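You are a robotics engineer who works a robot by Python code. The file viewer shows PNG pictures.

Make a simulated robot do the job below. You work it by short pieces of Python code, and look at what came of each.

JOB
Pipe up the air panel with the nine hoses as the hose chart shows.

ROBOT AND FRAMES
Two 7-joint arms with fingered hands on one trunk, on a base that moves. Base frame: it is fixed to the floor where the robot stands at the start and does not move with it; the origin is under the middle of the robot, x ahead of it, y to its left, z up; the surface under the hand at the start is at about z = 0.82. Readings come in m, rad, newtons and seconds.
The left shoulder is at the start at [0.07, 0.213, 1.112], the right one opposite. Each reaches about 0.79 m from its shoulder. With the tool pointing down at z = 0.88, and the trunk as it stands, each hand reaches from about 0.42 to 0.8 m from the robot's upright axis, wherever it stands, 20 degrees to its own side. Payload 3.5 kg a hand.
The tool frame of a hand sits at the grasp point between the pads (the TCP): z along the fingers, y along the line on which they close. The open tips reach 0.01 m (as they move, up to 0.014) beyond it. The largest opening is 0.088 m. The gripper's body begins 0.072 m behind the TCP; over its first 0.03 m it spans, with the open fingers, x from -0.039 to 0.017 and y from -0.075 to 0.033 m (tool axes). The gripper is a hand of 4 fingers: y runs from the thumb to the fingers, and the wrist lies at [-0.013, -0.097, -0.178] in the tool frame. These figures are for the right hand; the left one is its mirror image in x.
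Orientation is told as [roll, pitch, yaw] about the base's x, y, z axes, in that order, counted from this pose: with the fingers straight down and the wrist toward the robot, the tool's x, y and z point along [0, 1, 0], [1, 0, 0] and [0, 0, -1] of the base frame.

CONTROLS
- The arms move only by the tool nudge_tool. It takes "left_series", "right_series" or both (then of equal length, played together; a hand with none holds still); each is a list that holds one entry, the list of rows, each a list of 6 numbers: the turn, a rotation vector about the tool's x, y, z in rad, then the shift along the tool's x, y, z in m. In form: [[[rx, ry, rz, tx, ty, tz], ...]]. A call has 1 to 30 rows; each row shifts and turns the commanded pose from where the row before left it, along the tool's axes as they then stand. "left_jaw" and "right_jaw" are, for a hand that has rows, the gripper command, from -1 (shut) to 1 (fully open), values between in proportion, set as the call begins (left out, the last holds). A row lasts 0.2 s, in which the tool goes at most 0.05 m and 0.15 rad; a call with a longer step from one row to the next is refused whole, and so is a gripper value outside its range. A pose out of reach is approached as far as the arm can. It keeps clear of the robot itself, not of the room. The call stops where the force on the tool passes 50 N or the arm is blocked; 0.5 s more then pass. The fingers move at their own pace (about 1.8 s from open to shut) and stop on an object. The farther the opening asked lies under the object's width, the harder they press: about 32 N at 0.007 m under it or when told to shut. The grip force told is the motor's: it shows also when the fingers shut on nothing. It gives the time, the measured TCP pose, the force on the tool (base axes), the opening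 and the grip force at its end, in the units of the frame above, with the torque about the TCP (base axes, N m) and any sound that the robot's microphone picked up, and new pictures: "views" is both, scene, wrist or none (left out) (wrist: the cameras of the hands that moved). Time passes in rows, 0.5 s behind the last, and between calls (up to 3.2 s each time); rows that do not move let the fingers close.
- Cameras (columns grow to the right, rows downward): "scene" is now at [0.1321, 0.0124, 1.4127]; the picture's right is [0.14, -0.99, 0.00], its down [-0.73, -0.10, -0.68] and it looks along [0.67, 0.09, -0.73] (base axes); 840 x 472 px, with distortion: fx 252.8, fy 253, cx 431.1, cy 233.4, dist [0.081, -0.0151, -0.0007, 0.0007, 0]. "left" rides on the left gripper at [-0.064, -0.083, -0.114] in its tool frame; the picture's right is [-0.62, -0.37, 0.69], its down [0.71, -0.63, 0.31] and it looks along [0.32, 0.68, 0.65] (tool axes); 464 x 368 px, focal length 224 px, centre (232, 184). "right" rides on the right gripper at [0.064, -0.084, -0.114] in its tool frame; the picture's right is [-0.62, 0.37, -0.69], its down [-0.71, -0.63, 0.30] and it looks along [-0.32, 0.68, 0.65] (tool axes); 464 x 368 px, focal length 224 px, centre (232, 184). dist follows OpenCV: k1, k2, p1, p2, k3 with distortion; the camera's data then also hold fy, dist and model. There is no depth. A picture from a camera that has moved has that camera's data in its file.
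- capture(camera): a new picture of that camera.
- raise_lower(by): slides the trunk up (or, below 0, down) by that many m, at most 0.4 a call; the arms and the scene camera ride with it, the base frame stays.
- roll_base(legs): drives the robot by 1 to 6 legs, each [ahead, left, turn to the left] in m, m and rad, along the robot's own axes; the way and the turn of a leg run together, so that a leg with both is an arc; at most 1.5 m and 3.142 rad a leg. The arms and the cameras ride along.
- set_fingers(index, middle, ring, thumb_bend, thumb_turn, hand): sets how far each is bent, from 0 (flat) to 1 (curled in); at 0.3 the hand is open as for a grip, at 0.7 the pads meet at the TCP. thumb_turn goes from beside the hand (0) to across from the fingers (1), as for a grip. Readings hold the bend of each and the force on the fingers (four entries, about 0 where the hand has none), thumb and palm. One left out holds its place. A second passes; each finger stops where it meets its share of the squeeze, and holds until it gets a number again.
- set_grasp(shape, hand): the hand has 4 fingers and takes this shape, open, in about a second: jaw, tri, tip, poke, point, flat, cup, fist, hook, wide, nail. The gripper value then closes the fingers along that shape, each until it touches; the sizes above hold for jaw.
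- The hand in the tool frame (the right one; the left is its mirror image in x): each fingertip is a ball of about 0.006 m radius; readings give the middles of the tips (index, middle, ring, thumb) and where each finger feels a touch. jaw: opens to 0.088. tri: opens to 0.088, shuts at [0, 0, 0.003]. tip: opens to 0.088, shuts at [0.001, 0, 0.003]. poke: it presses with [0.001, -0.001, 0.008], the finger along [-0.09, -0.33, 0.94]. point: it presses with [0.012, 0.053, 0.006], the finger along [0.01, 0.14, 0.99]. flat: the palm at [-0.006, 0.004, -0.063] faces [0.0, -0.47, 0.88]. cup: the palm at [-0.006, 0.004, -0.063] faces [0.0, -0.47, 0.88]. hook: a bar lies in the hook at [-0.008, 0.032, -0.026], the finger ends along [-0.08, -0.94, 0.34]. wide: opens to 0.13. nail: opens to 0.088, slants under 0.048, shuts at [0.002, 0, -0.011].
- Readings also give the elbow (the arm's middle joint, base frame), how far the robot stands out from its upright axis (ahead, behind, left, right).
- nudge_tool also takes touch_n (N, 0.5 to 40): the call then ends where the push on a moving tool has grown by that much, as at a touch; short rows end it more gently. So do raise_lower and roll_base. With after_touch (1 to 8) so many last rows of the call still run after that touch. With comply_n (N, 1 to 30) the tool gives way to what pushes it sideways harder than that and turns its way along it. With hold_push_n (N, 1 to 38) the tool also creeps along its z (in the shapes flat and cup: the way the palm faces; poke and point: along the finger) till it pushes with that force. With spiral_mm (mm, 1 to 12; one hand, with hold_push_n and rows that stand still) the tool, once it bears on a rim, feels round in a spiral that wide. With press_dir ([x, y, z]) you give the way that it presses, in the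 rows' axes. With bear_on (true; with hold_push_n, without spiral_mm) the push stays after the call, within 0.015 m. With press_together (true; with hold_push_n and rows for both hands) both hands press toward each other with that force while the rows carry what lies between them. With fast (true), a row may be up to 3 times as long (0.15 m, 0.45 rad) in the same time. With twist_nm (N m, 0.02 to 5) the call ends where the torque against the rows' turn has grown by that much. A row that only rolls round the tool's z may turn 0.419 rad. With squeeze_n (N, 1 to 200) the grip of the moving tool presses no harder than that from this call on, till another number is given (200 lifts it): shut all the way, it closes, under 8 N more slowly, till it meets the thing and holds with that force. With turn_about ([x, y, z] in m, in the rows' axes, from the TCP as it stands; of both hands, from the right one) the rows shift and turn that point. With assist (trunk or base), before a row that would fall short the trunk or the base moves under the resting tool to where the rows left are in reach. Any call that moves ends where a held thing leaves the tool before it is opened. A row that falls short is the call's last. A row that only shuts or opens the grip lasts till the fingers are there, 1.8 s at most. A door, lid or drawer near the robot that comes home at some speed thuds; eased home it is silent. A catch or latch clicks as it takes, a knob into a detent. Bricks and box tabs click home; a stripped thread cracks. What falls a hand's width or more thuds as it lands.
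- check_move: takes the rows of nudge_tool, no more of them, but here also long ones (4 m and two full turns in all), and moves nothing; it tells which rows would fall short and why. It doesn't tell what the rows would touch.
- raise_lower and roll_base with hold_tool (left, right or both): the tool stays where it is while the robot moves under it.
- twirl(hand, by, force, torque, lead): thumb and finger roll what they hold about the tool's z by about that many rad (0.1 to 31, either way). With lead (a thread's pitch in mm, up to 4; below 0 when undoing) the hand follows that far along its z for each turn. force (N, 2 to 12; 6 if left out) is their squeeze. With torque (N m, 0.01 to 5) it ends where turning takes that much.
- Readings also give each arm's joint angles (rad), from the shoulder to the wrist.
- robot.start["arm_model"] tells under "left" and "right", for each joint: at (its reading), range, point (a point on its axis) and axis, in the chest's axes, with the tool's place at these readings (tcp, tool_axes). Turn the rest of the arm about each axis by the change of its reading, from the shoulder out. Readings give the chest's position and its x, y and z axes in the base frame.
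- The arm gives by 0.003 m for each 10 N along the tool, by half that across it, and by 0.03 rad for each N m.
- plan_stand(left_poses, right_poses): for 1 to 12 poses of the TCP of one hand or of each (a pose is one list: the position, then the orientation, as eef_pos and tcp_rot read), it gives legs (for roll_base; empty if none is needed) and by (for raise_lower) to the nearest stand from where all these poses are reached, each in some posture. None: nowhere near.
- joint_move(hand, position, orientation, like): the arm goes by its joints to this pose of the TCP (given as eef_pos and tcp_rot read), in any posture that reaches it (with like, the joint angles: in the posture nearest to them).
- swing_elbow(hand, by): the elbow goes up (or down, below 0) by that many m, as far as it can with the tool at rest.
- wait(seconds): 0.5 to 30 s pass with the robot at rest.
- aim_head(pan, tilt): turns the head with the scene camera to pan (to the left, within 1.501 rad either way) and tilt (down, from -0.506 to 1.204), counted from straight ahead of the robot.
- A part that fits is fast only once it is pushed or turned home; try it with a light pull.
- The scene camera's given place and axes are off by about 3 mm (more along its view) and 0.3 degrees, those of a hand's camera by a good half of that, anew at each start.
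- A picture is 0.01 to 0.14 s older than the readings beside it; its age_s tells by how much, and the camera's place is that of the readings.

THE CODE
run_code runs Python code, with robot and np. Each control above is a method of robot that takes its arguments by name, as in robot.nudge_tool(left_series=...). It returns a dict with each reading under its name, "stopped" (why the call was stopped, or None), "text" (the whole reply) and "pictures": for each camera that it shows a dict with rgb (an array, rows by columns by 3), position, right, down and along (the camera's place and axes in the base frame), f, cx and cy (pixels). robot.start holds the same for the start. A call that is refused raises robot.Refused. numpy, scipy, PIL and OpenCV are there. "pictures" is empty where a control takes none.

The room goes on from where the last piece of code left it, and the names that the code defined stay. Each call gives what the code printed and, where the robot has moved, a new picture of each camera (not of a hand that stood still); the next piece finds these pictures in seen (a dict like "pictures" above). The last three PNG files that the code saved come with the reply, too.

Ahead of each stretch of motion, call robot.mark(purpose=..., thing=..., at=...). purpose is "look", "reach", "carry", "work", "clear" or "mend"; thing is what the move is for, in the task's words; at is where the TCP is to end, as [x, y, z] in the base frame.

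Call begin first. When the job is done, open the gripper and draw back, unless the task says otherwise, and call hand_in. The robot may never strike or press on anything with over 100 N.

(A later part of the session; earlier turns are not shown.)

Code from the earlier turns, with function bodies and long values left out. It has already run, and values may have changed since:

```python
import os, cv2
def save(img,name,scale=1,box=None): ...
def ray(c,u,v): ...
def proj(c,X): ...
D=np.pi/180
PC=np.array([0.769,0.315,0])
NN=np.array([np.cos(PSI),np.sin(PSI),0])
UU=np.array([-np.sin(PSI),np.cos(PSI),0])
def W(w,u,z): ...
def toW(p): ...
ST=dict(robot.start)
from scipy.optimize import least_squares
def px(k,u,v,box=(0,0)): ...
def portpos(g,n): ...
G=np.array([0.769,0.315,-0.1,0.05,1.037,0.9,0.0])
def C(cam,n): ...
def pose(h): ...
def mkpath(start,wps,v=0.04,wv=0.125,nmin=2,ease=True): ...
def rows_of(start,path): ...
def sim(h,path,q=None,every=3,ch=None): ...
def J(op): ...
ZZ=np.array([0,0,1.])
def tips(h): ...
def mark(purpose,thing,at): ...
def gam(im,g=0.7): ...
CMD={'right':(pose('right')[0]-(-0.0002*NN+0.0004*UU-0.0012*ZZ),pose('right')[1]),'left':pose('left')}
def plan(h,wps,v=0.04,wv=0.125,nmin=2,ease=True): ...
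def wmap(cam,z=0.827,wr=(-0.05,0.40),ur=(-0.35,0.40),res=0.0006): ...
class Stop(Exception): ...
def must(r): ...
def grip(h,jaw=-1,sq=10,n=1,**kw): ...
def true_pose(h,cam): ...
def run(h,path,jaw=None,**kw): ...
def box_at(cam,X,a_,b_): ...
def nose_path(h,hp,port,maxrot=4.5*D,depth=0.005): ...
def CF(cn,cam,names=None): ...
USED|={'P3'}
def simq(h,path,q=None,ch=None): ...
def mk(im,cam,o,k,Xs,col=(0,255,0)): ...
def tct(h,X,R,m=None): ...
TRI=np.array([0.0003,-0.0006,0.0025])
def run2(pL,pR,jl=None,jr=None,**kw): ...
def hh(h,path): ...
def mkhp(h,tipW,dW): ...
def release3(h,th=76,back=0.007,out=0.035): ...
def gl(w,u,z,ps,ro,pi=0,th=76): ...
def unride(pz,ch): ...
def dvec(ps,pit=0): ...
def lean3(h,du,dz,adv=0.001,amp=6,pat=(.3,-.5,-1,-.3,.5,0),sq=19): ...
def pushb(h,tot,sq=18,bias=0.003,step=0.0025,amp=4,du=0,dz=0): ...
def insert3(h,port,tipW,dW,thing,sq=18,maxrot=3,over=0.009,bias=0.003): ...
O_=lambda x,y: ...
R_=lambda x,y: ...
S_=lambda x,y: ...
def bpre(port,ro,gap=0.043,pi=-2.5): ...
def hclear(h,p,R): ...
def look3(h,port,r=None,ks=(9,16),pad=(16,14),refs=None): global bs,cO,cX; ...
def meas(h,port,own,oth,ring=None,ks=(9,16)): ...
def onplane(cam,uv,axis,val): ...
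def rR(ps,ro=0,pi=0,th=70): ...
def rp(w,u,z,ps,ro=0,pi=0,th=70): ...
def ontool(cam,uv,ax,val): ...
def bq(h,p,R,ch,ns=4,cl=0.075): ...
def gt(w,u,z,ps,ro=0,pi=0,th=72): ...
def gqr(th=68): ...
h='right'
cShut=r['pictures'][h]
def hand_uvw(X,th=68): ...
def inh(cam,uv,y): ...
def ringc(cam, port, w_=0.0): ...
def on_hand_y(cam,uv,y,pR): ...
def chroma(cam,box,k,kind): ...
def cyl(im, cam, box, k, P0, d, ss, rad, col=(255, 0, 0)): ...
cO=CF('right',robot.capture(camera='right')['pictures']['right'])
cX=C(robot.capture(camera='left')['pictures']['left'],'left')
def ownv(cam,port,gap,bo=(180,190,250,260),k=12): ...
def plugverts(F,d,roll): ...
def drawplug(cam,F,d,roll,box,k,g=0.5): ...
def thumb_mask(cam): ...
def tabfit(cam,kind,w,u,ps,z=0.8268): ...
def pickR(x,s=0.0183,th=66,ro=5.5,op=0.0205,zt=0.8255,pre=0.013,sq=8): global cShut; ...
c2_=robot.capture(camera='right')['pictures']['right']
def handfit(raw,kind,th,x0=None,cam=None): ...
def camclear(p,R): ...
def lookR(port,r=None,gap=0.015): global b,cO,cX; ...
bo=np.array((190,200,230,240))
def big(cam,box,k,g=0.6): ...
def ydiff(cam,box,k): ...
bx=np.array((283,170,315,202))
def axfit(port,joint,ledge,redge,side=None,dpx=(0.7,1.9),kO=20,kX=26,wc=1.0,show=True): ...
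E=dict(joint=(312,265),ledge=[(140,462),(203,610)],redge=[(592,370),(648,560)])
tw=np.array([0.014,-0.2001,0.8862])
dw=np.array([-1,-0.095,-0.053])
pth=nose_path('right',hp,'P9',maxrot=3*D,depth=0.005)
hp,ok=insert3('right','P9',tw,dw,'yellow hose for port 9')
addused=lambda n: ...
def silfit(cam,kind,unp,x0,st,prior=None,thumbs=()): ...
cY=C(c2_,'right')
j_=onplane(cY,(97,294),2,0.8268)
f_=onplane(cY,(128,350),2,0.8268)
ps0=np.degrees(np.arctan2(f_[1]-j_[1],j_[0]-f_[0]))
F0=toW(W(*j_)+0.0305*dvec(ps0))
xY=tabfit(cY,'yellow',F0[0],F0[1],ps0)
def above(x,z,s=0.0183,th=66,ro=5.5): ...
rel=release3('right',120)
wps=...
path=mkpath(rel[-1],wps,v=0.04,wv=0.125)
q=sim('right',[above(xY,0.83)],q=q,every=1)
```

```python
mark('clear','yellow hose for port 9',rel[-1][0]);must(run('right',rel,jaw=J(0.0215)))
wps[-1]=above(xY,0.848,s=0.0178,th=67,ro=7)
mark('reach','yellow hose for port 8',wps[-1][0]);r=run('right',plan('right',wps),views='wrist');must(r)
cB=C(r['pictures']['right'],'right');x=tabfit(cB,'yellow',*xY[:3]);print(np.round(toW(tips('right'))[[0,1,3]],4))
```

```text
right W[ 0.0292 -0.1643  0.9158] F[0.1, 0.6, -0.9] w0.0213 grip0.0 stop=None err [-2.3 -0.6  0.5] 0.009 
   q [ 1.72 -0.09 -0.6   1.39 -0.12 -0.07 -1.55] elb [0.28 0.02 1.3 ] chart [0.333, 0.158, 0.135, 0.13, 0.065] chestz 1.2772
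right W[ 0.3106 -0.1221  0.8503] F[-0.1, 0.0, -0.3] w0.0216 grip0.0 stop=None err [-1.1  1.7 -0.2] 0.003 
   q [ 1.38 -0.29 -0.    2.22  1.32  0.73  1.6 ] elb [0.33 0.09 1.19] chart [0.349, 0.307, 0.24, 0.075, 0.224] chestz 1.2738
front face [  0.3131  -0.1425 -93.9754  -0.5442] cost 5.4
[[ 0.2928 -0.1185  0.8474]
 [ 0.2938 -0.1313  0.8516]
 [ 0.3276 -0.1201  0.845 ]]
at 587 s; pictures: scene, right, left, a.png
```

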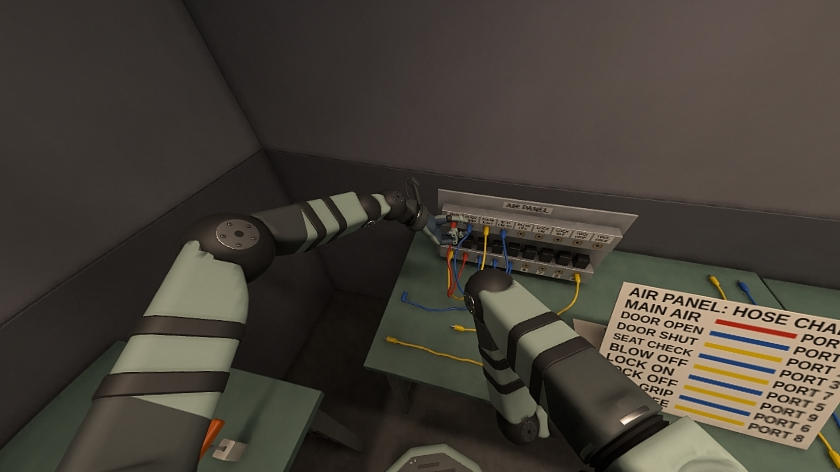

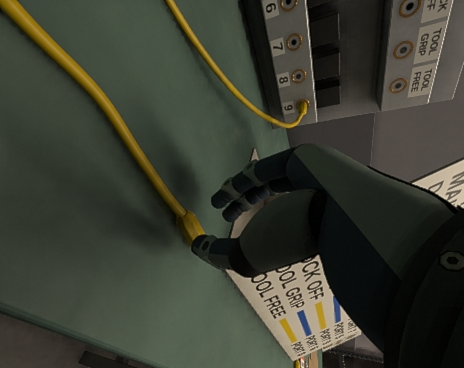

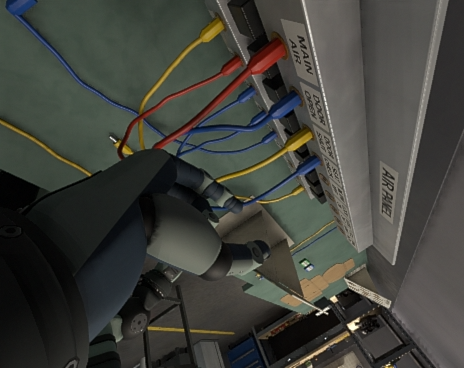

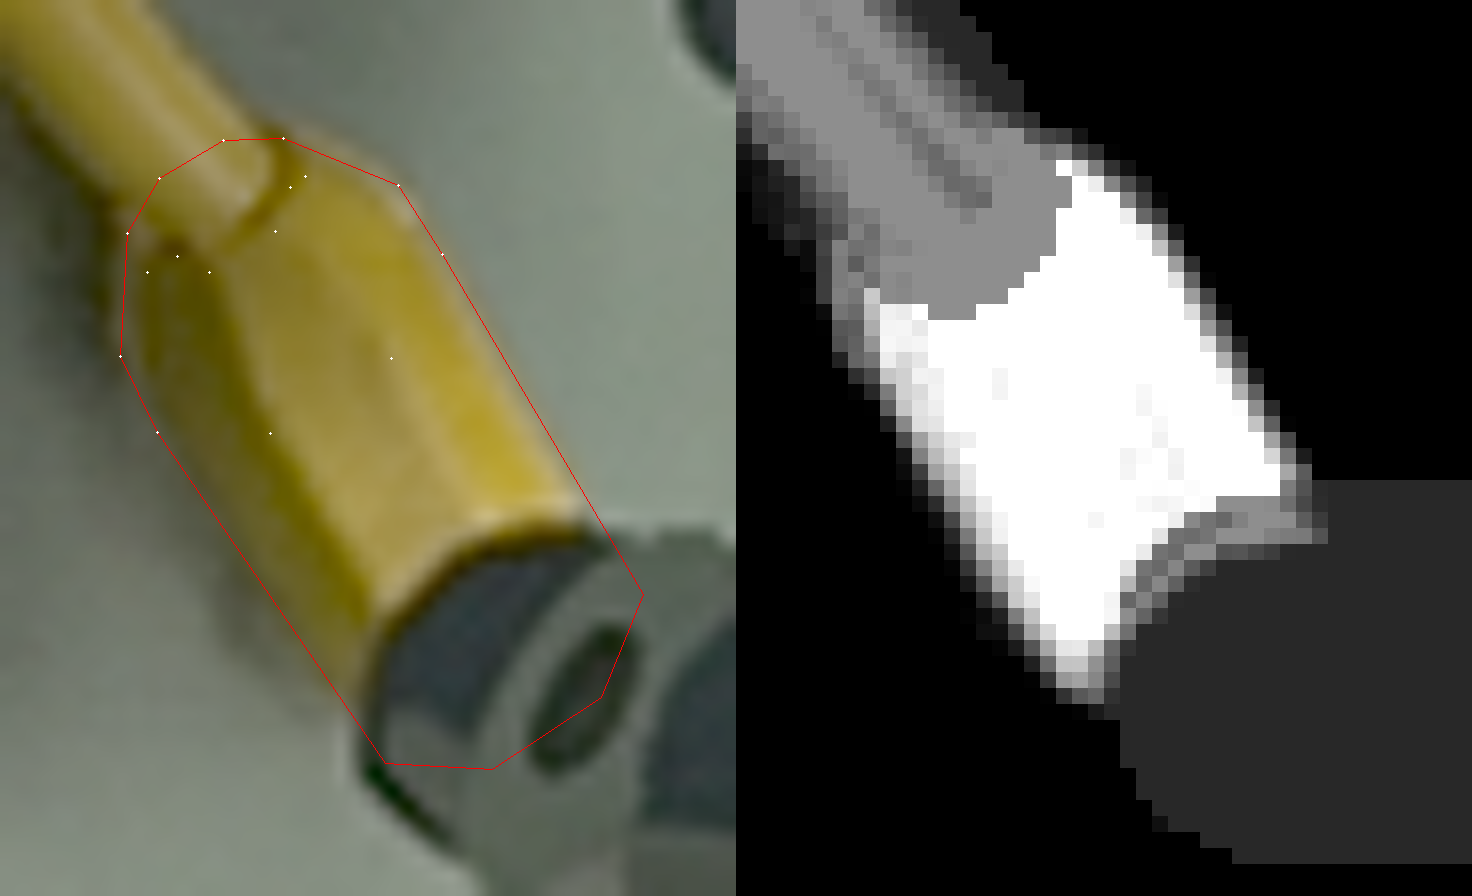

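```python
def pickR(x,s=0.0178,th=67,op=0.0205,zt=0.8255,pre=0.011,sq=8,ro=5.5):
    h='right';X=W(x[0],x[1],zt+0.0012)-s*dvec(x[2])+0.0006*dvec(x[2]+90);R=rR(x[2],ro,0,th);pg=tct(h,X,R)
    if CMD[h][0][2]>pg[2]+pre+0.002:
        off=0.6*(CMD[h][0]-pose(h)[0]);off[2]=0;must(run(h,plan(h,[(pg+off+pre*ZZ,R)],v=0.01,nmin=3,ease=False),jaw=J(op)))
    t=toW(tips(h))[[0,1,3]];print('   above',np.round(t,4).tolist(),ST[h+'_width'])
    if ST[h+'_width']>op+0.006: raise Stop('still wide')
    ro=float(np.clip(ro+np.degrees((t[2,2]-t[0,2]-0.0012)/0.033),3,8.5));R=rR(x[2],ro,0,th);pg=tct(h,X,R);want=pg.copy();print('   roll',round(ro,1))
    off=0.4*(CMD[h][0]-pose(h)[0]);off[2]=0;pg=pg+off
    path=plan(h,[(pg,R)],v=0.004,ease=False);path.append((path[-1][0]+0.0003*ZZ,R))
    r=run(h,path,touch_n=3.5,after_touch=1);zz=toW(tips(h))[[0,1,3]];print('   down',np.round(zz,4).tolist(),ST['right_finger forces'],'off',np.round(toW(pose(h)[0])-toW(want),4))
    if zz[:,2].min()>0.8305: raise Stop('not down')
    r=grip(h,sq=sq,n=3,views='wrist');gqr(th);global cShut;cShut=r['pictures'][h];print(np.round(toW(tips(h))[[0,1,3]],4).tolist())
    save(cv2.resize(gam(cShut['rgb'][190:245,185:240],0.5),None,fx=14,fy=14,interpolation=cv2.INTER_CUBIC),'a.png');return r
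r=pickR([0.3133,-0.1418,-94.8])
```

```text
right W[ 0.31   -0.1231  0.8393] F[-0.5, 0.6, 0.2] w0.0203 grip0.0 stop=None err [-1.2  1.1 -0.9] 0.003 
   q [ 1.37 -0.27 -0.01  2.19  1.28  0.76  1.53] elb [0.33 0.08 1.19] chart [0.344, 0.3, 0.234, 0.074, 0.22] chestz 1.2737
   above [[0.2925, -0.1192, 0.8352], [0.2931, -0.132, 0.8402], [0.3266, -0.1237, 0.8346]] 0.0203
   roll 3.0
right W[ 0.311  -0.1225  0.8322] F[0.6, 0.8, 0.3] w0.0203 grip0.0 stop=stopped in row 4 (right hand): the force on the tool changed by as much as was asked; the commanded pose now lies on the row's line, as far along as the tool got err [-0.   1.3  2.8] 0.009 
   q [ 1.4  -0.24 -0.01  2.17  1.2   0.78  1.41] elb [0.32 0.07 1.2 ] chart [0.336, 0.292, 0.227, 0.073, 0.217] chestz 1.2737
   down [[0.2936, -0.1186, 0.8275], [0.2941, -0.1315, 0.8324], [0.3277, -0.1231, 0.8281]] [0.2, 0.0, 0.0, 0.0, 0.0, 0.1] off [0.0003 0.0009 0.0031]
right W[ 0.3102 -0.1235  0.8341] F[0.4, -0.1, 3.9] w0.0051 grip7.5 stop=None 
   q [ 1.41 -0.23 -0.01  2.17  1.19  0.78  1.39] elb [0.32 0.07 1.2 ] chart [0.336, 0.292, 0.227, 0.073, 0.217] chestz 1.2732
   tips [0.008, 0.0096, 0.004] [-0.0007, -0.0113, 0.0031] ff [4.9, 6.4, 0.1, 0.0, 8.5, 0.0] touch [[0.0078, 0.0081, 0.0047], [-0.0066, 0.0072, 0.0057], None, [0.0007, -0.0069, 0.0027]] t 591.2
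   contact-tip (out,fwd) I,M,T [(0.6, 0.5), (1.6, 0.5), (0.2, -1.4)] ff [4.9, 6.4, 0.1, 0.0, 8.5, 0.0] w 0.0051 grip 7.5
   tips (fwd,y,up) [[-6.5, 9.6, -4.4], [7.1, 8.9, 1.4], [1.2, -11.3, -0.2]] contacts [[-6.0, 8.1, -5.0], [7.6, 7.2, -0.2], [-0.3, -6.9, -0.3]]
[[0.2998, -0.1186, 0.8278], [0.3019, -0.1321, 0.8336], [0.3215, -0.1245, 0.8309]]
at 591 s; pictures: scene, right, left, a.png
```

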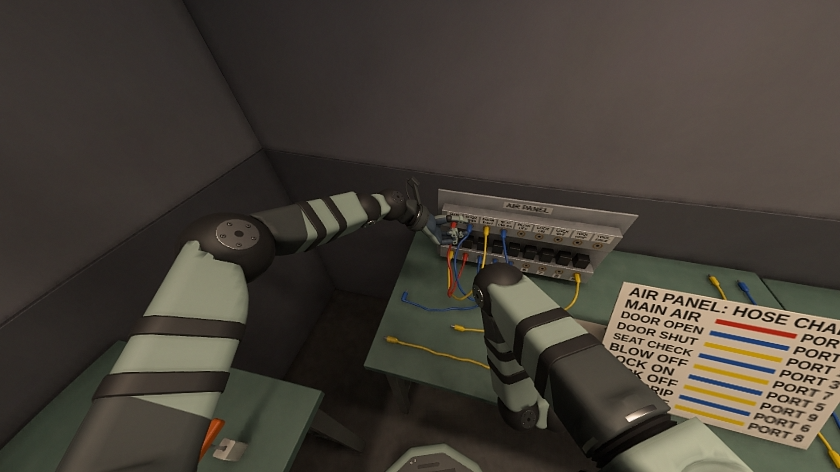

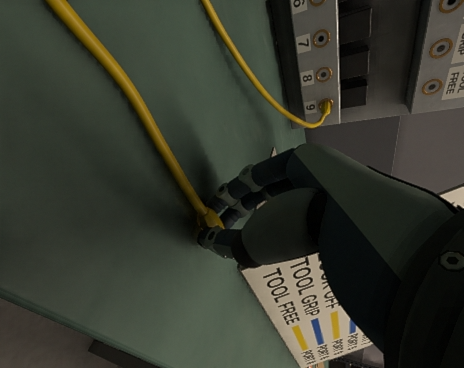

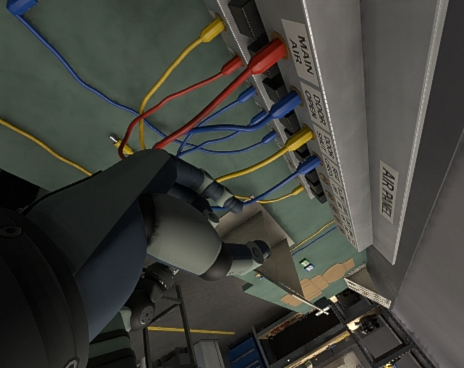

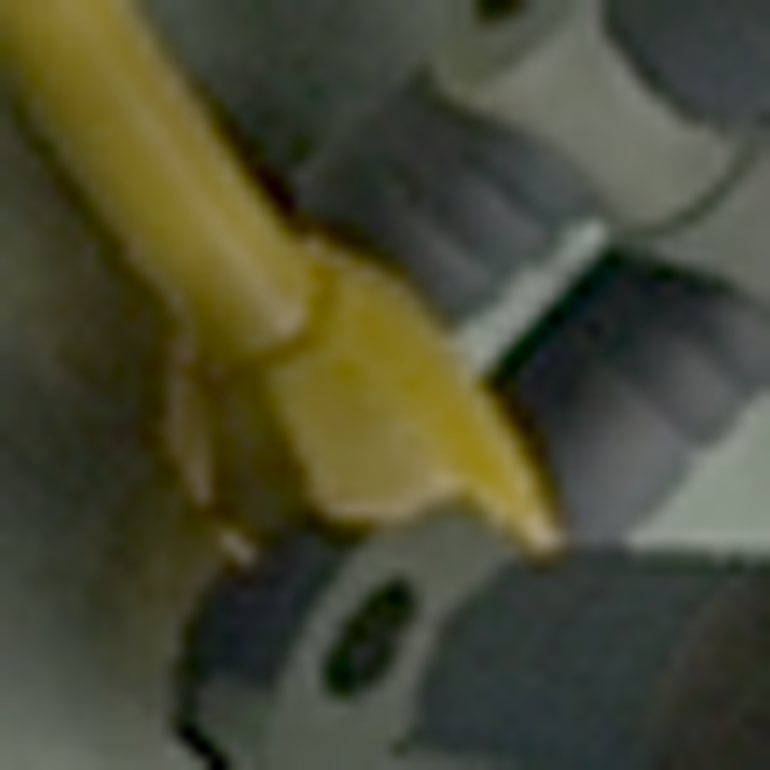

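```python
p0,R0_=CMD[h];p0=p0.copy();p0[2]=max(p0[2],pose(h)[0][2]-0.001);mark('carry','yellow hose for port 8',rp(0.048,-0.146,0.891,0,-46,0,67)[0])
r=run(h,[(p0+dz*ZZ,R0_) for dz in (0.002,0.005,0.008,0.008)],views='wrist');gqr(67);c1=r['pictures'][h]
save(np.hstack([cv2.resize(gam(c_['rgb'][190:245,185:240],0.5),None,fx=12,fy=12,interpolation=cv2.INTER_CUBIC) for c_ in (cShut,c1)]),'a.png')
ro=-46
wps=[rp(0.28,-0.115,0.872,-85,-3,0,67),rp(0.17,-0.11,0.90,-52,ro*0.5,0,67),rp(0.085,-0.13,0.897,-15,ro*0.9,0,66),rp(0.048,-0.1465,0.8915,0,ro,0,64)]
path=plan(h,wps,v=0.03,wv=0.11);print(len(path),simq(h,path),'cam',[camclear(*x) for x in path[-8:]],'hand',[hclear(h,*x)[0] for x in path[::2]],min(hh(h,path)));q=sim(h,path,every=3)
```

```text
right W[ 0.3118 -0.1244  0.8397] F[-0.6, -0.2, 1.0] w0.0064 grip5.2 stop=None err [ 0.8 -1.9 -1.4] 0.010 
   q [ 1.43 -0.24 -0.    2.2   1.19  0.78  1.4 ] elb [0.32 0.08 1.21] chart [0.338, 0.294, 0.23, 0.074, 0.219] chestz 1.2731
   contact-tip (out,fwd) I,M,T [(-0.7, 1.6), (2.0, 1.3), (0.3, -1.6)] ff [3.3, 2.9, 0.1, 0.0, 6.3, 0.0] w 0.0064 grip 5.2
   tips (fwd,y,up) [[-7.0, 10.0, -3.5], [7.1, 8.9, 1.4], [1.2, -11.3, -0.2]] contacts [[-5.4, 6.3, -2.8], [8.4, 5.8, -0.6], [-0.5, -7.3, -0.4]]
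19 (array([ 1.7895,  0.0551, -0.5202,  1.4046, -0.3133, -0.0559, -1.5591]), 0.19, 0.111, 0.0) cam [0.12, 0.11, 0.099, 0.089, 0.076, 0.062, 0.052, 0.048] hand [0.054, 0.064, 0.064, 0.065, 0.061, 0.063, 0.068, 0.068, 0.066, 0.048] 0.225
2 [ 1.82 -0.04 -0.06  2.28  0.62  0.87  0.48] e0.000 m0.24 elb [0.29 0.02 1.32] chart [0.347, 0.255, 0.207, 0.084, 0.211]
5 [ 2.01  0.08 -0.21  2.14  0.1   0.6  -0.37] e0.000 m0.38 elb [ 0.29 -0.02  1.37] chart [0.364, 0.201, 0.166, 0.095, 0.182]
8 [ 2.03  0.1  -0.29  1.92 -0.08  0.27 -0.76] e0.000 m0.50 elb [ 0.29 -0.03  1.38] chart [0.364, 0.169, 0.134, 0.105, 0.151]
11 [ 1.97  0.06 -0.35  1.74 -0.14  0.1  -1.02] e0.000 m0.46 elb [ 0.28 -0.02  1.36] chart [0.355, 0.158, 0.126, 0.113, 0.12]
14 [ 1.89  0.04 -0.43  1.56 -0.22 -0.05 -1.28] e0.000 m0.44 elb [ 0.28 -0.01  1.34] chart [0.34, 0.148, 0.123, 0.119, 0.089]
17 [ 1.8   0.05 -0.51  1.42 -0.3  -0.06 -1.53] e0.000 m0.45 elb [ 0.27 -0.01  1.32] chart [0.318, 0.129, 0.113, 0.113, 0.063]
18 [ 1.79  0.06 -0.52  1.4  -0.31 -0.06 -1.56] e0.000 m0.46 elb [ 0.27 -0.02  1.31] chart [0.314, 0.126, 0.111, 0.112, 0.061]
at 593 s; pictures: scene, right, left, a.png
```

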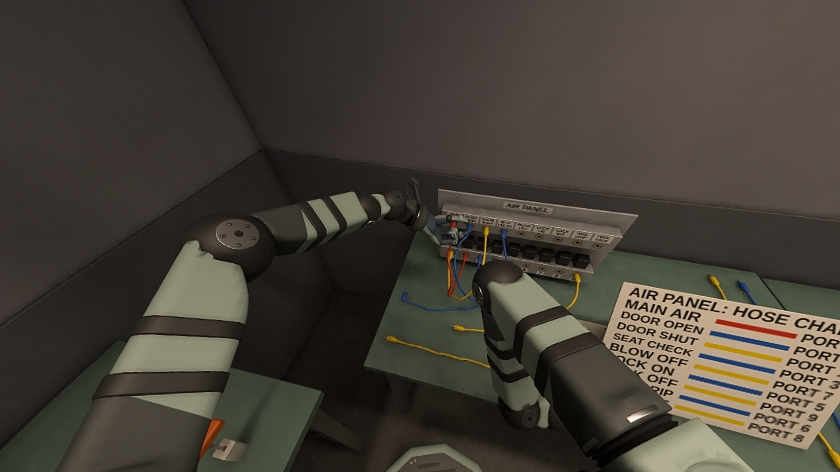

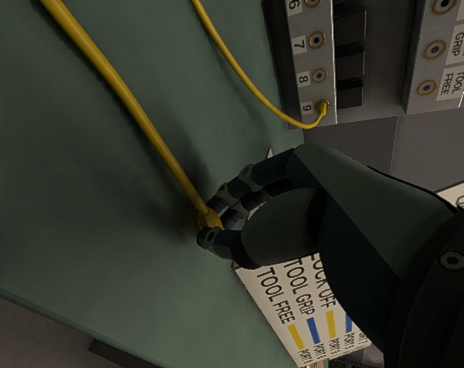

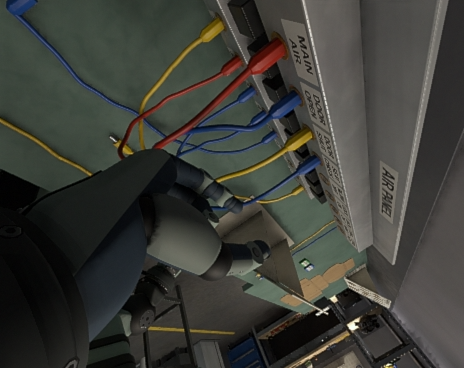

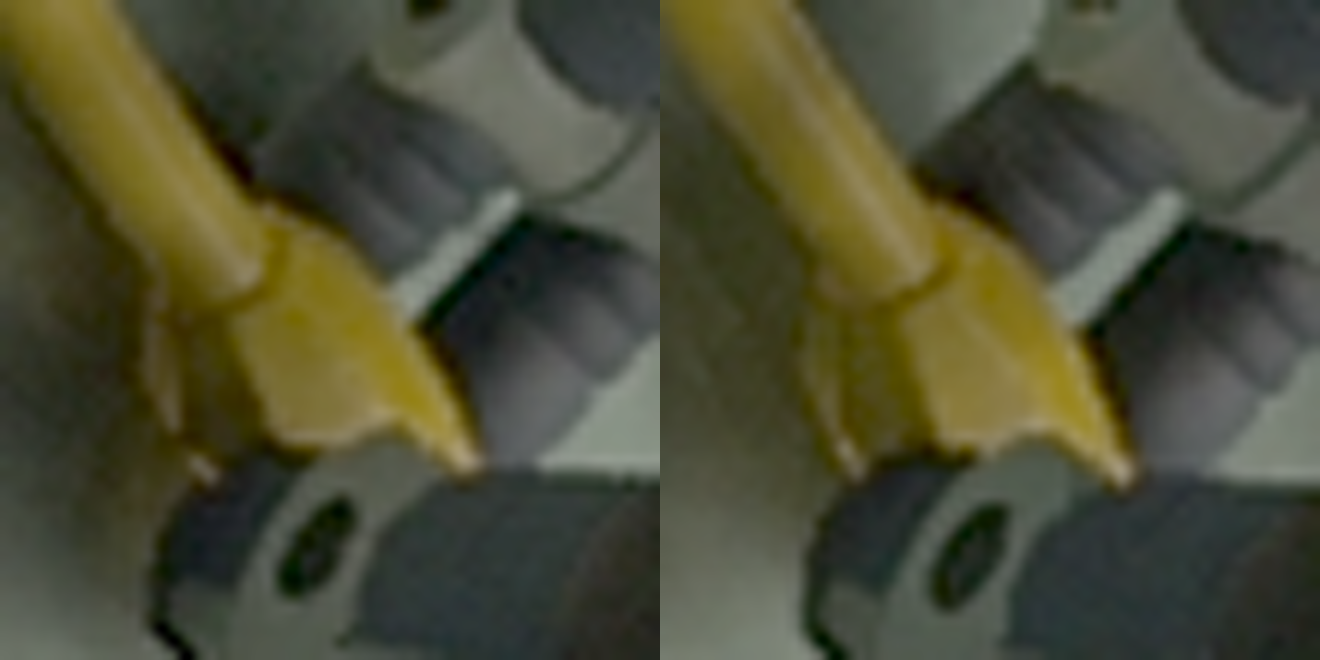

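```python
PKL=gl(0.10,0.10,1.12,0,-90,0,72);pL=plan('left',[PKL],nmin=8);print(simq('left',pL))
r=run2(pL,path,views='wrist');must(r);gqr(67)
def lookR(port,r=None,gap=0.015):
    global cO,cX,bx,bo
    cO=CF('right',(r or robot.capture(camera='right'))['pictures']['right']);cX=C(robot.capture(camera='left')['pictures']['left'],'left')
    im=cv2.resize(gam(cO['rgb'][190:300,180:270],0.5),None,fx=8,fy=8,interpolation=cv2.INTER_CUBIC);im=cyl(im,cO,np.array([180,190]),8,portpos(G,port)-gap*NN,NN,[-0.0445,-0.038,-0.014],[0.004,0.0073,0.0073]);save(mk(im,cO,(180,190),8,[portpos(G,port)]),'a.png')
    bo=np.array((190,200,230,240));save(np.hstack([big(cO,bo,20),chroma(cO,bo,20,'blue') if port in ('P6','T6','T8') else ydiff(cO,bo,20)]),'b.png')
    u,v=proj(cX,np.array([portpos(G,port)-0.018*NN]))[0];bx=np.array((int(u)-15,int(v)-15,int(u)+17,int(v)+17));print(bx)
    vv=portpos(G,port)-cX['position'];e=np.cross(NN,vv);e/=np.linalg.norm(e)
    save(np.hstack([mk(big(cX,bx,26,0.9),cX,bx[:2],26,[portpos(G,port)+s_*0.0115*e for s_ in (-1,0,1)]),chroma(cX,bx,26,'gray')]),'c.png')
lookR('P8',r)
```

```text
(array([ 1.8115, -0.0212,  0.8764,  1.0717, -0.0841, -0.6383,  1.8056]), 0.38, 0.483, 0.0)
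left W[0.1021 0.1023 1.1205] F[0.7, -0.3, 0.4] w0.0285 grip0.0 stop=None err [1.  0.  1.1] 0.005 
   q [ 1.82 -0.01  0.88  1.1  -0.08 -0.63  1.8 ] elb [0.42 0.39 1.33] chart [0.688, 0.532, 0.484, 0.306, 0.451] chestz 1.2747
right W[ 0.0485 -0.1467  0.8918] F[0.5, -0.4, -0.3] w0.0047 grip5.5 stop=None err [-0.3 -2.3 -0.9] 0.007 
   q [ 1.8   0.08 -0.48  1.41 -0.28 -0.06 -1.59] elb [ 0.27 -0.02  1.32] chart [0.312, 0.123, 0.108, 0.108, 0.058] chestz 1.2747
   contact-tip (out,fwd) I,M,T [(-2.1, -0.4), (5.1, 0.1), (0.7, 0.1)] ff [3.4, 2.8, 0.1, 0.1, 6.0, 0.1] w 0.0047 grip 5.5
   tips (fwd,y,up) [[-5.6, 10.8, -4.4], [7.7, 8.3, 2.3], [1.2, -11.3, -0.2]] contacts [[-6.0, 6.5, -2.3], [7.8, 5.4, -2.8], [1.2, -6.8, -0.9]]
  refs ['P8'] camfix right [ 0.7  0.8 -0.3 -1.3  1.  -0.4] [0.07 0.08]
[267 151 299 183]
at 598 s; pictures: scene, right, left, a.png, b.png, c.png
```

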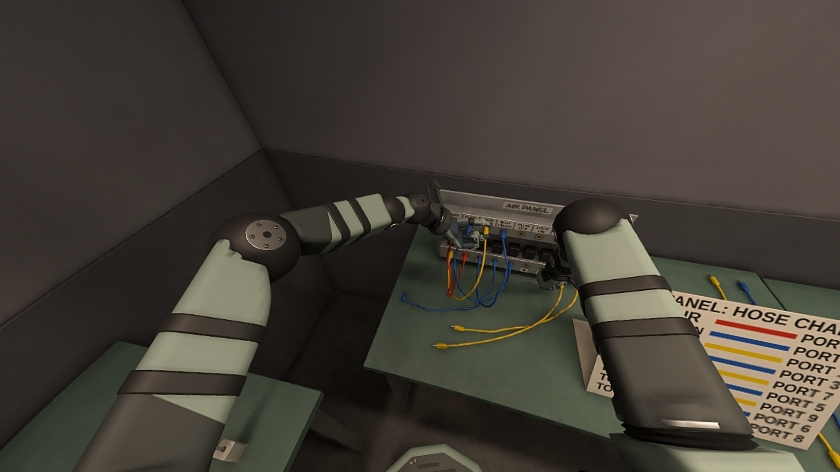

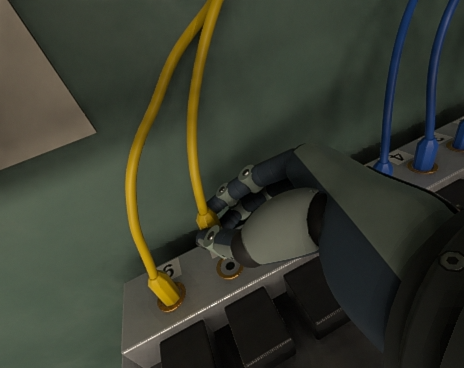

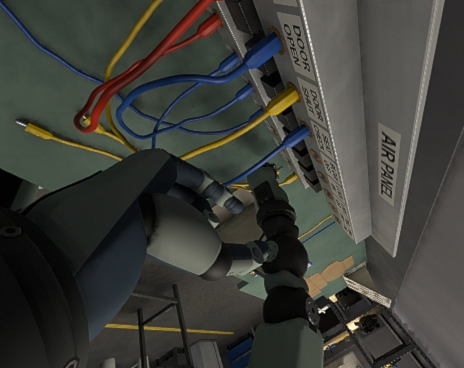

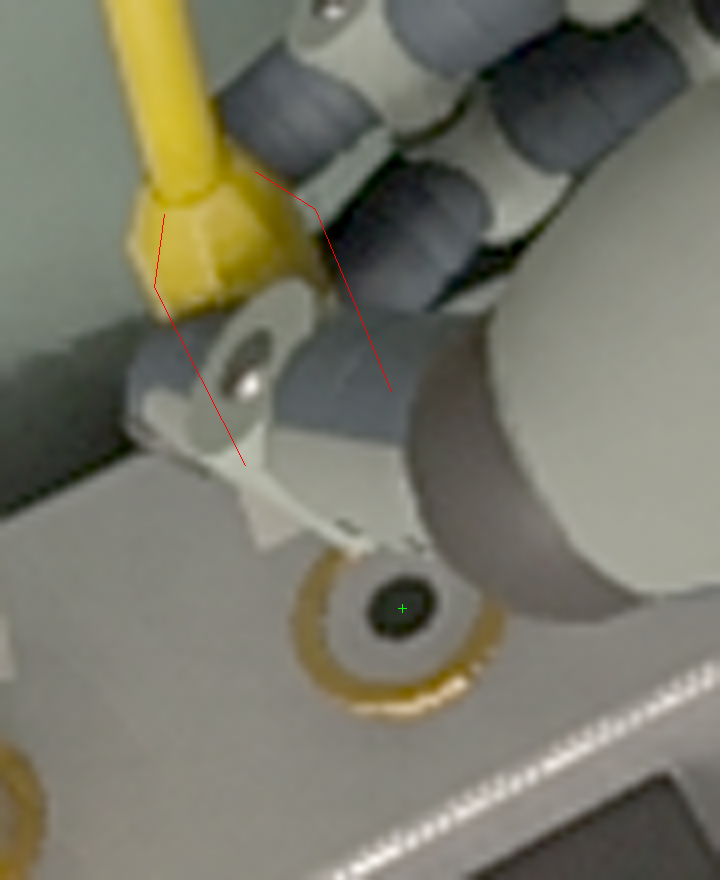

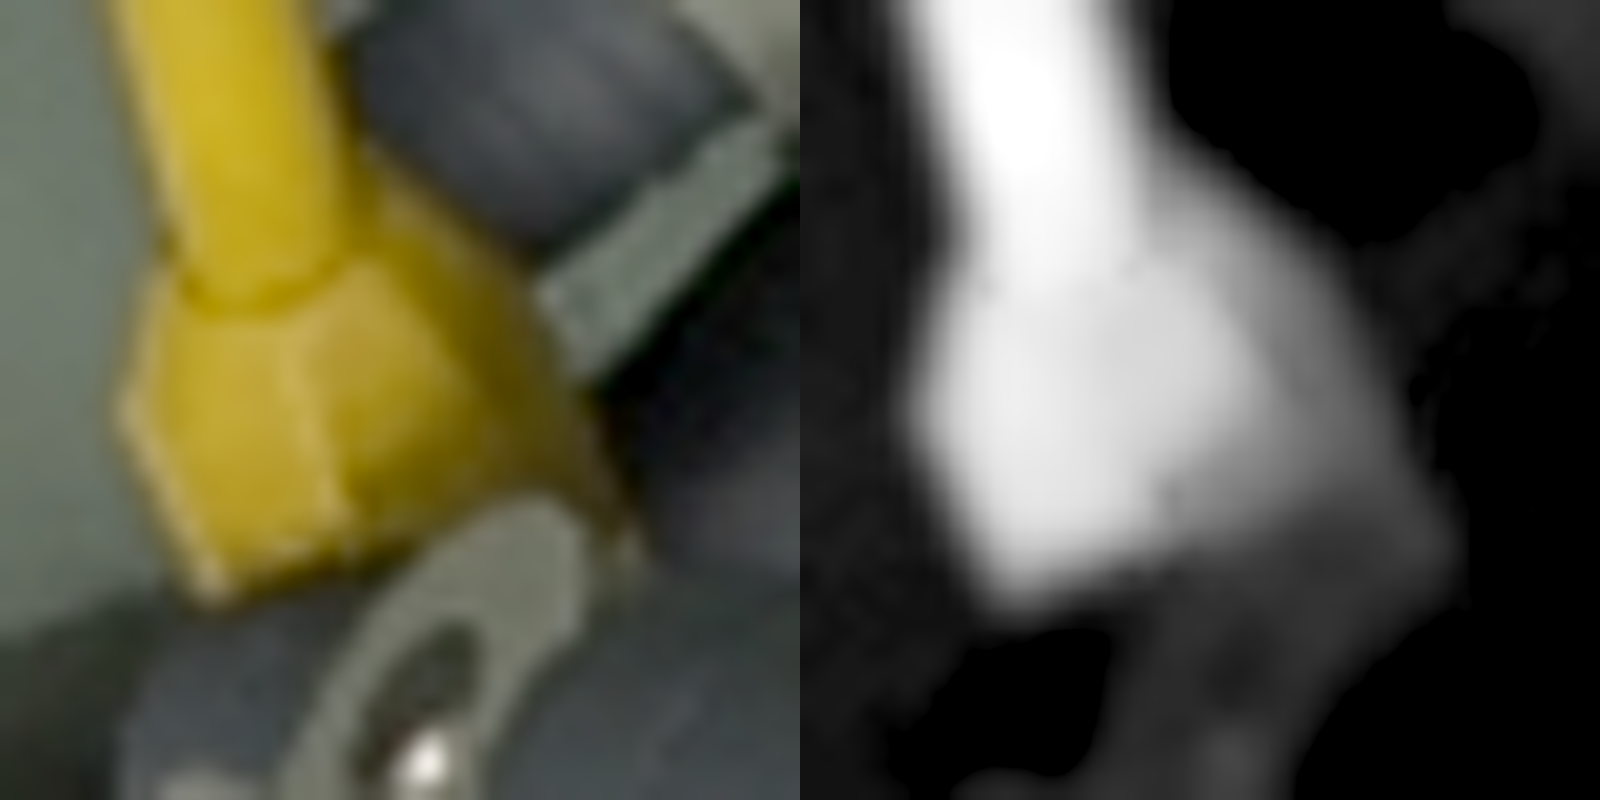

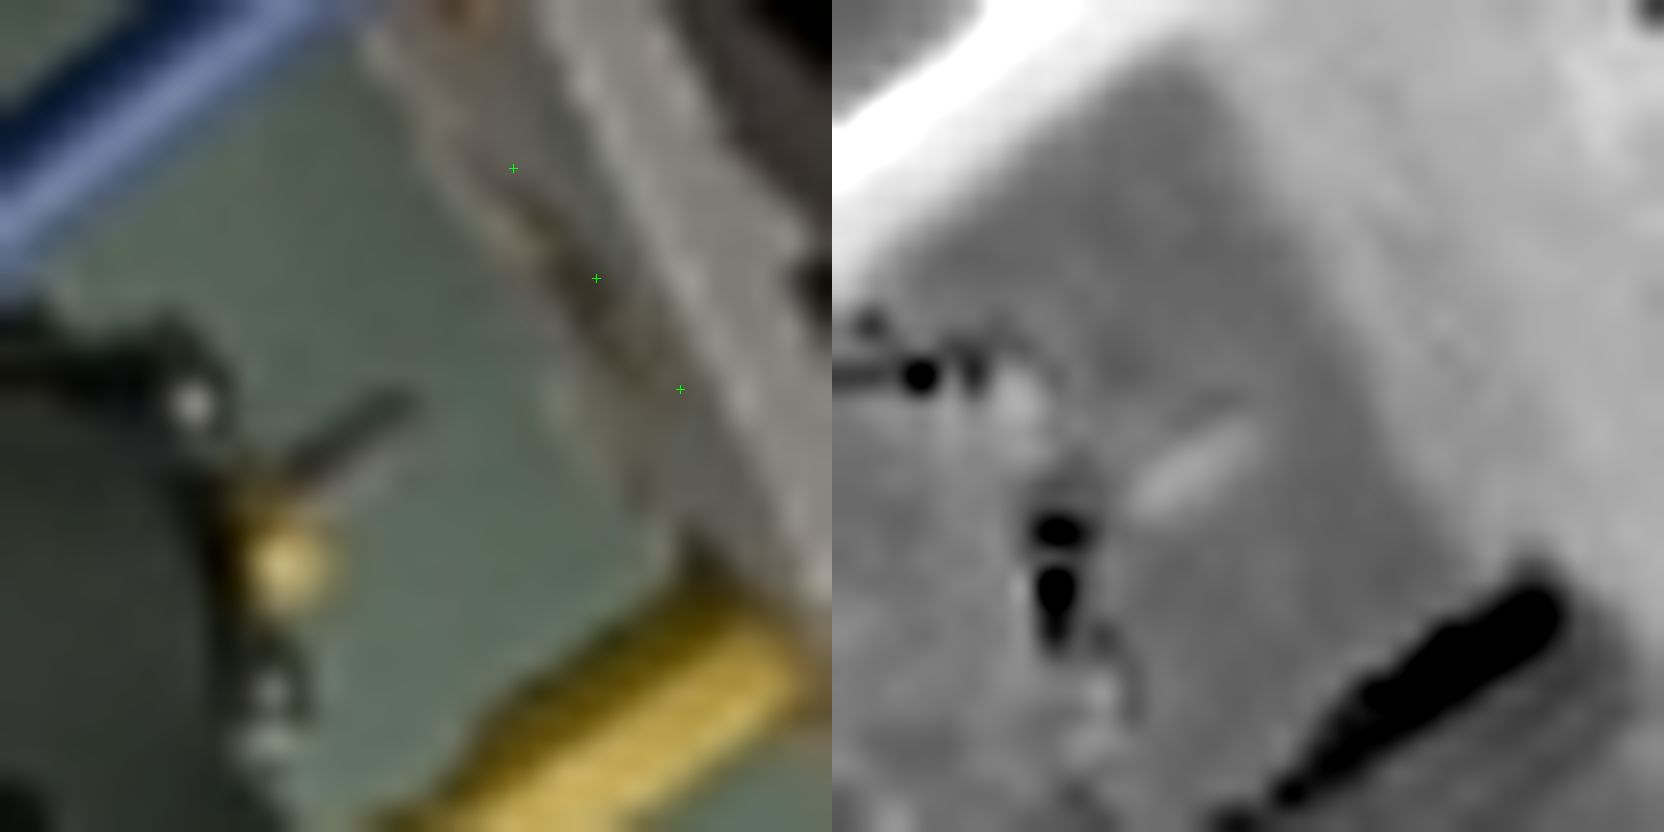

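```python
E=dict(joint=(268,232),ledge=[(120,430),(195,595)],redge=[(555,320),(650,545)]);dpx=(-0.6,0.8)
tw,dw=axfit('P8',**E,side=[(0.001,(416,413)),(0.014,(296,500))],dpx=dpx)
b2=np.array((275,160,310,195));im=cyl(big(cX,b2,24,0.9),cX,b2-np.r_[dpx,dpx],24,portpos(G,'P9'),NN,[-0.0305,-0.024,0],[0.004,0.0073,0.0073]);save(im,'b.png')
```

```text
tip (gap,du,dz) mm [16.2 -1.  -0. ] +- [0.6 0.7 1.3] yaw,pitch [-0.2  1.8] +- [1.2 2.3] res [ 0.7  0.9 -0.7  0.3  0.1  0.1 -0.2  1.1 -0.9  1.3 -0.8 -0.9  1.  -0.1 -0.   0.1]
in hand tip [30.6 -0.1 -4.9] dir [57.3 -1.5 -0.6]
at 598 s; pictures: a.png, b.png
```

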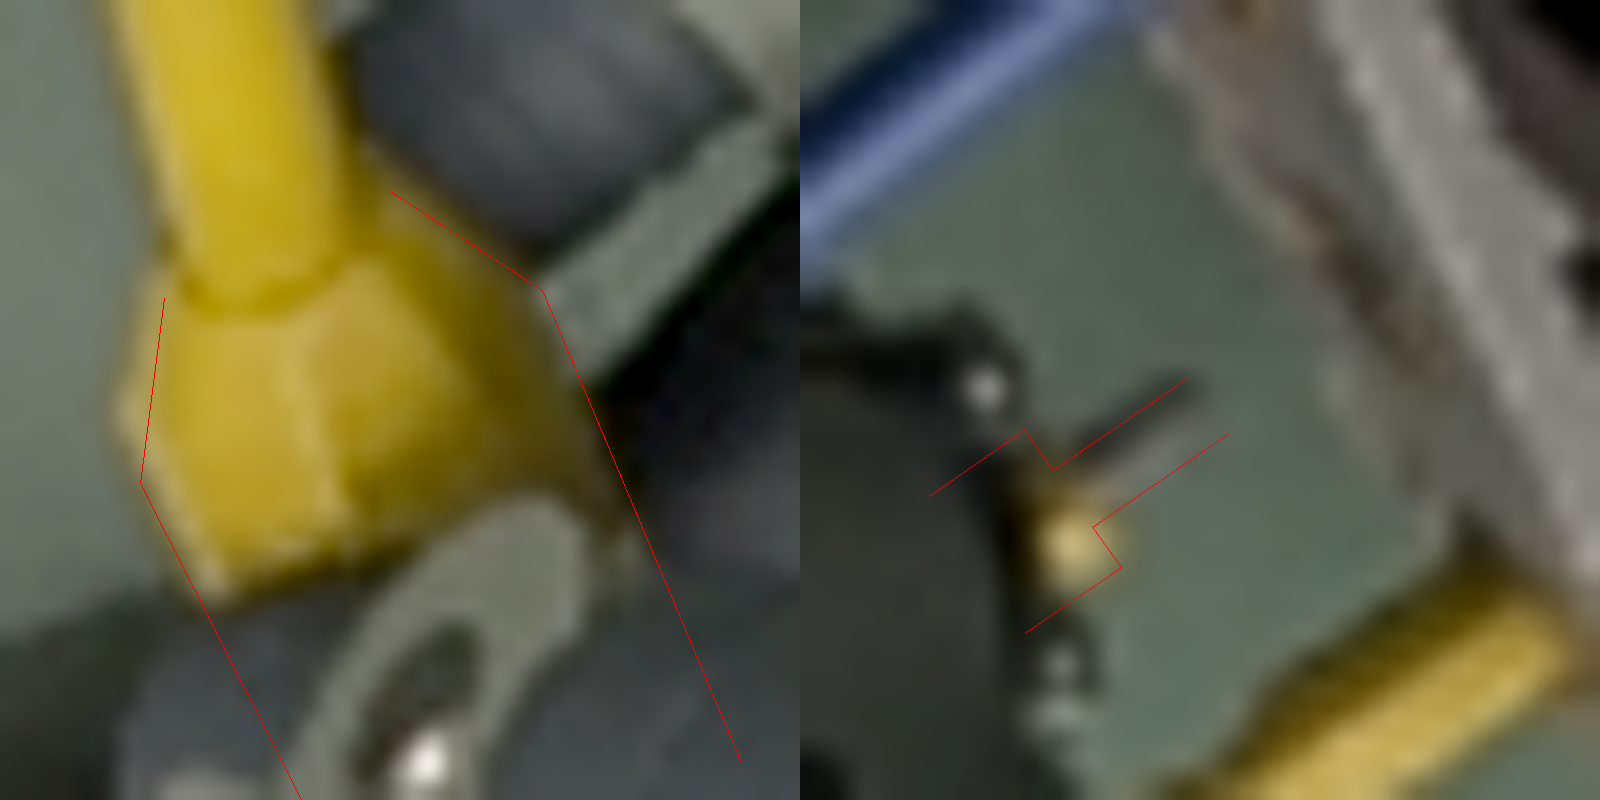

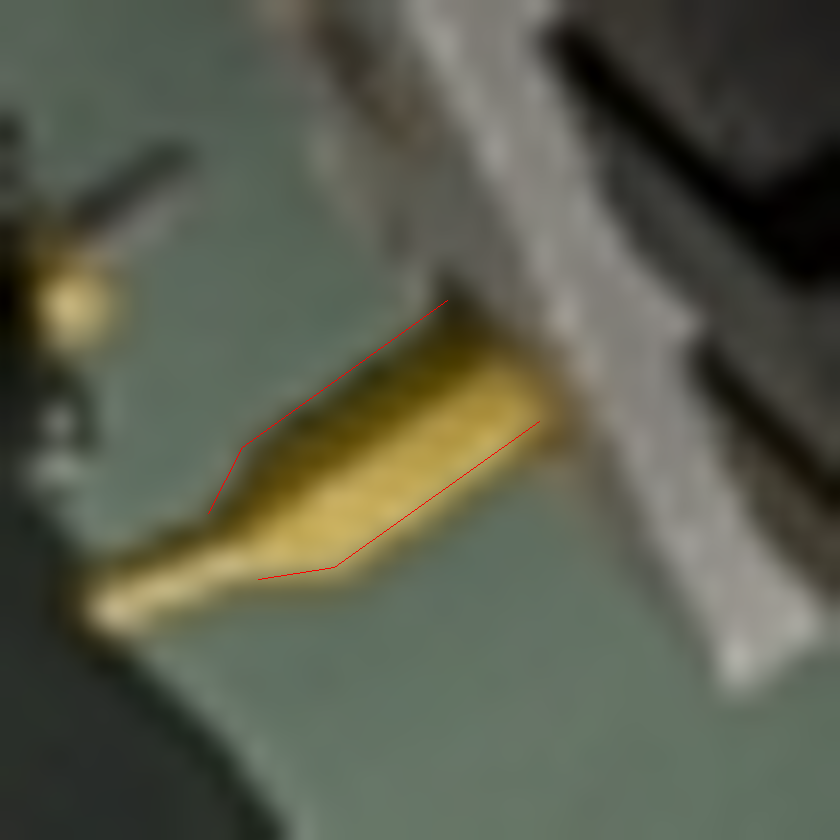

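```python
hp,ok=insert3('right','P8',(0.0165,-0.151,0.8876),(-1,0,0.012),'yellow hose for port 8');gqr(67);print(ok)
cO=C(robot.capture(camera='right')['pictures']['right'],'right');save(ownv(cO,'P8',-0.014),'a.png')
```

```text
T [-0.0263 -0.      0.0193] d [-0.905 -0.011  0.425]
right W[ 0.0291 -0.1447  0.8933] F[-1.5, 0.6, -0.2] w0.0059 grip5.8 stop=None err [1.2 0.9 0.3] 0.004 
   q [ 1.77  0.11 -0.48  1.29 -0.28 -0.15 -1.58] elb [ 0.27 -0.03  1.31] chart [0.3, 0.125, 0.116, 0.12, 0.072] chestz 1.2737
   gq3 (out,fwd) [(-1.3, -0.5), (3.9, 2.2), (0.8, 0.6)] ff [3.4, 3.0, 0.0, 0.0, 6.3, 0.1] tips [[7.2, 10.8, 4.4], [-6.7, 7.7, 2.8], [-0.7, -11.3, 3.1]] w 0.0059 grip 5.8
tip now [-0.0029 -0.1491  0.8888]
right W[ 0.0135 -0.1456  0.8957] F[-11.8, 3.4, 0.9] w0.0059 grip18.3 stop=None err [4.9 2.4 0.6] 0.007 
   q [ 1.74  0.13 -0.48  1.18 -0.3  -0.23 -1.56] elb [ 0.27 -0.03  1.3 ] chart [0.29, 0.126, 0.122, 0.128, 0.081] chestz 1.2746
   >> heard: snap
   extra: ['heard: snap']
F w,u,z [12.095  2.124  0.9  ]
   gq3 (out,fwd) [(0.6, 1.4), (2.4, 4.5), (0.2, 1.8)] ff [9.8, 9.5, 3.5, 0.0, 19.5, 0.1] tips [[7.5, 9.5, 3.5], [-3.8, 9.3, 4.1], [1.5, -8.8, 2.3]] w 0.0059 grip 18.3
tip now [-0.0185 -0.1499  0.8909]
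   contact-tip (out,fwd) I,M,T [(1.3, -0.8), (4.6, -2.3), (1.2, -1.3)] ff [9.8, 9.5, 3.5, 0.0, 19.5, 0.1] w 0.0059 grip 18.3
   tips (fwd,y,up) [[-6.2, 9.5, -3.7], [4.4, 9.3, 0.1], [-1.2, -8.8, -0.3]] contacts [[-7.0, 6.5, -5.0], [2.1, 6.5, -4.4], [-2.5, -6.4, -1.5]]
True
at 602 s; pictures: scene, right, left, a.png
```

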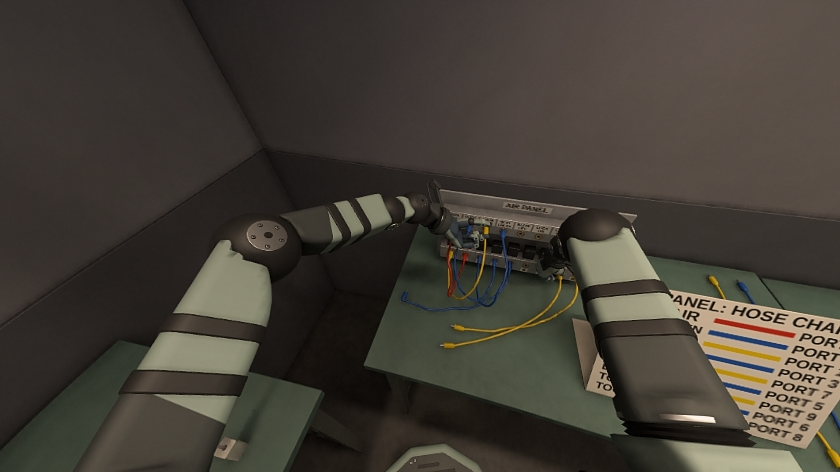

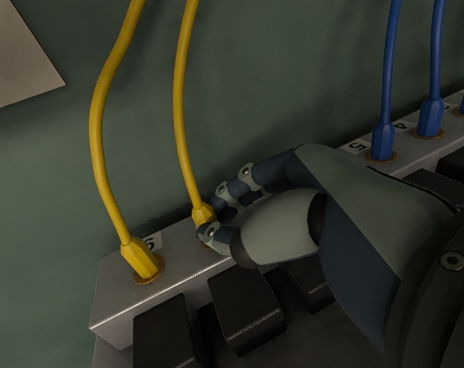

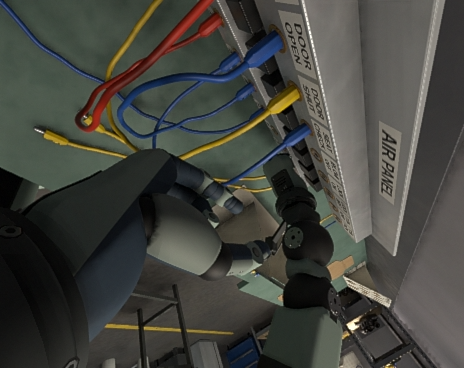

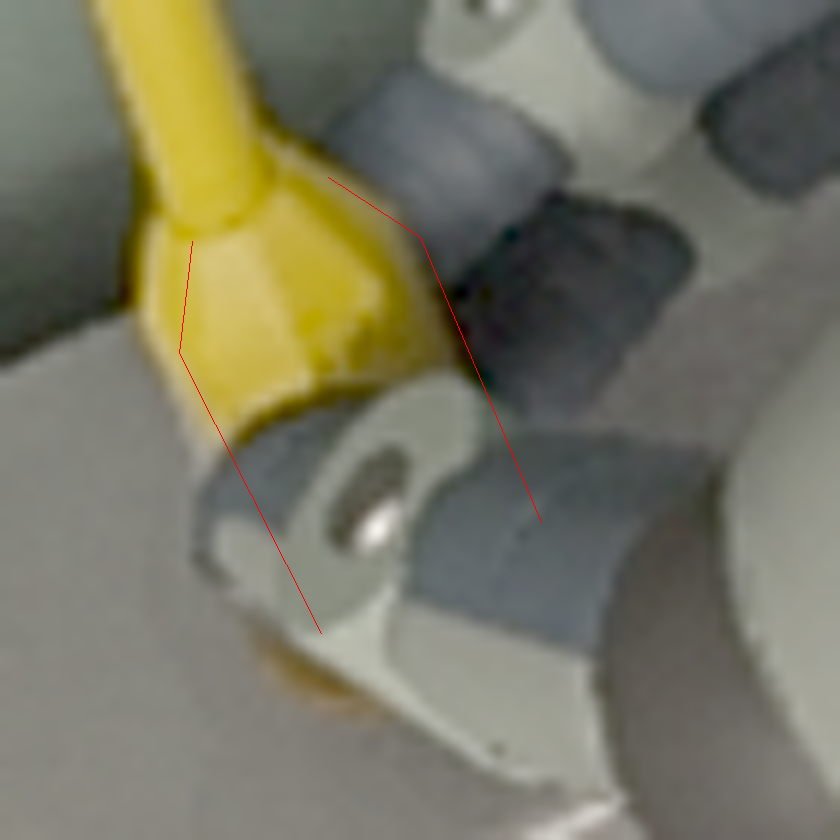

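```python
addused('P8');rel=release3('right',115);mark('clear','yellow hose for port 8',rel[-1][0]);r=run('right',rel,jaw=J(0.0215),views='both');must(r)
cO=CF('right',r['pictures']['right']);cS_=CF('scene',r['pictures']['scene'])
def seatview(cam,ports,k=8,pad=14):
    X=np.array([portpos(G,n)-w_*NN for n in ports for w_ in (0,0.035)]);b_=np.array(box_at(cam,X,pad,pad));im=big(cam,b_,k,0.55)
    for n in ports: im=cyl(im,cam,b_,k,portpos(G,n),NN,[-0.0305,-0.024,0],[0.004,0.0073,0.0073])
    return im
save(seatview(cO,['P8','P9']),'a.png');save(wmap(cS_,0.826,(-0.02,0.42),(-0.32,0.40),0.0007),'b.png');save(wmap(cS_,0.826,(-0.3,0.45),(-0.95,-0.25),0.0008),'c.png')
print(toW(np.array([[0.40,-0.316,0.82],[0.39,-0.368,0.82],[0.36,-0.39,0.82],[0.48,0.68,0.82]])))
```

```text
right W[ 0.0271 -0.1214  0.9257] F[-0.2, -0.2, -0.1] w0.0203 grip0.1 stop=None err [-1.4 -1.  -0.3] 0.002 
   q [ 1.87  0.04 -0.48  1.36 -0.28 -0.19 -1.55] elb [ 0.28 -0.01  1.33] chart [0.334, 0.161, 0.144, 0.138, 0.08] chestz 1.2748
  refs [] 
  refs ['T5', 'T6', 'P6'] camfix scene [-0.1 -0.   0.  -0.1 -0.3 -0.1] [ 0.01 -0.06 -0.09 -0.06  0.07  0.12]
[[ 0.306  -0.668   0.82  ]
 [ 0.3104 -0.7207  0.82  ]
 [ 0.3379 -0.7458  0.82  ]
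 [ 0.3325  0.3309  0.82  ]]
at 604 s; pictures: scene, right, left, a.png, b.png, c.png
```

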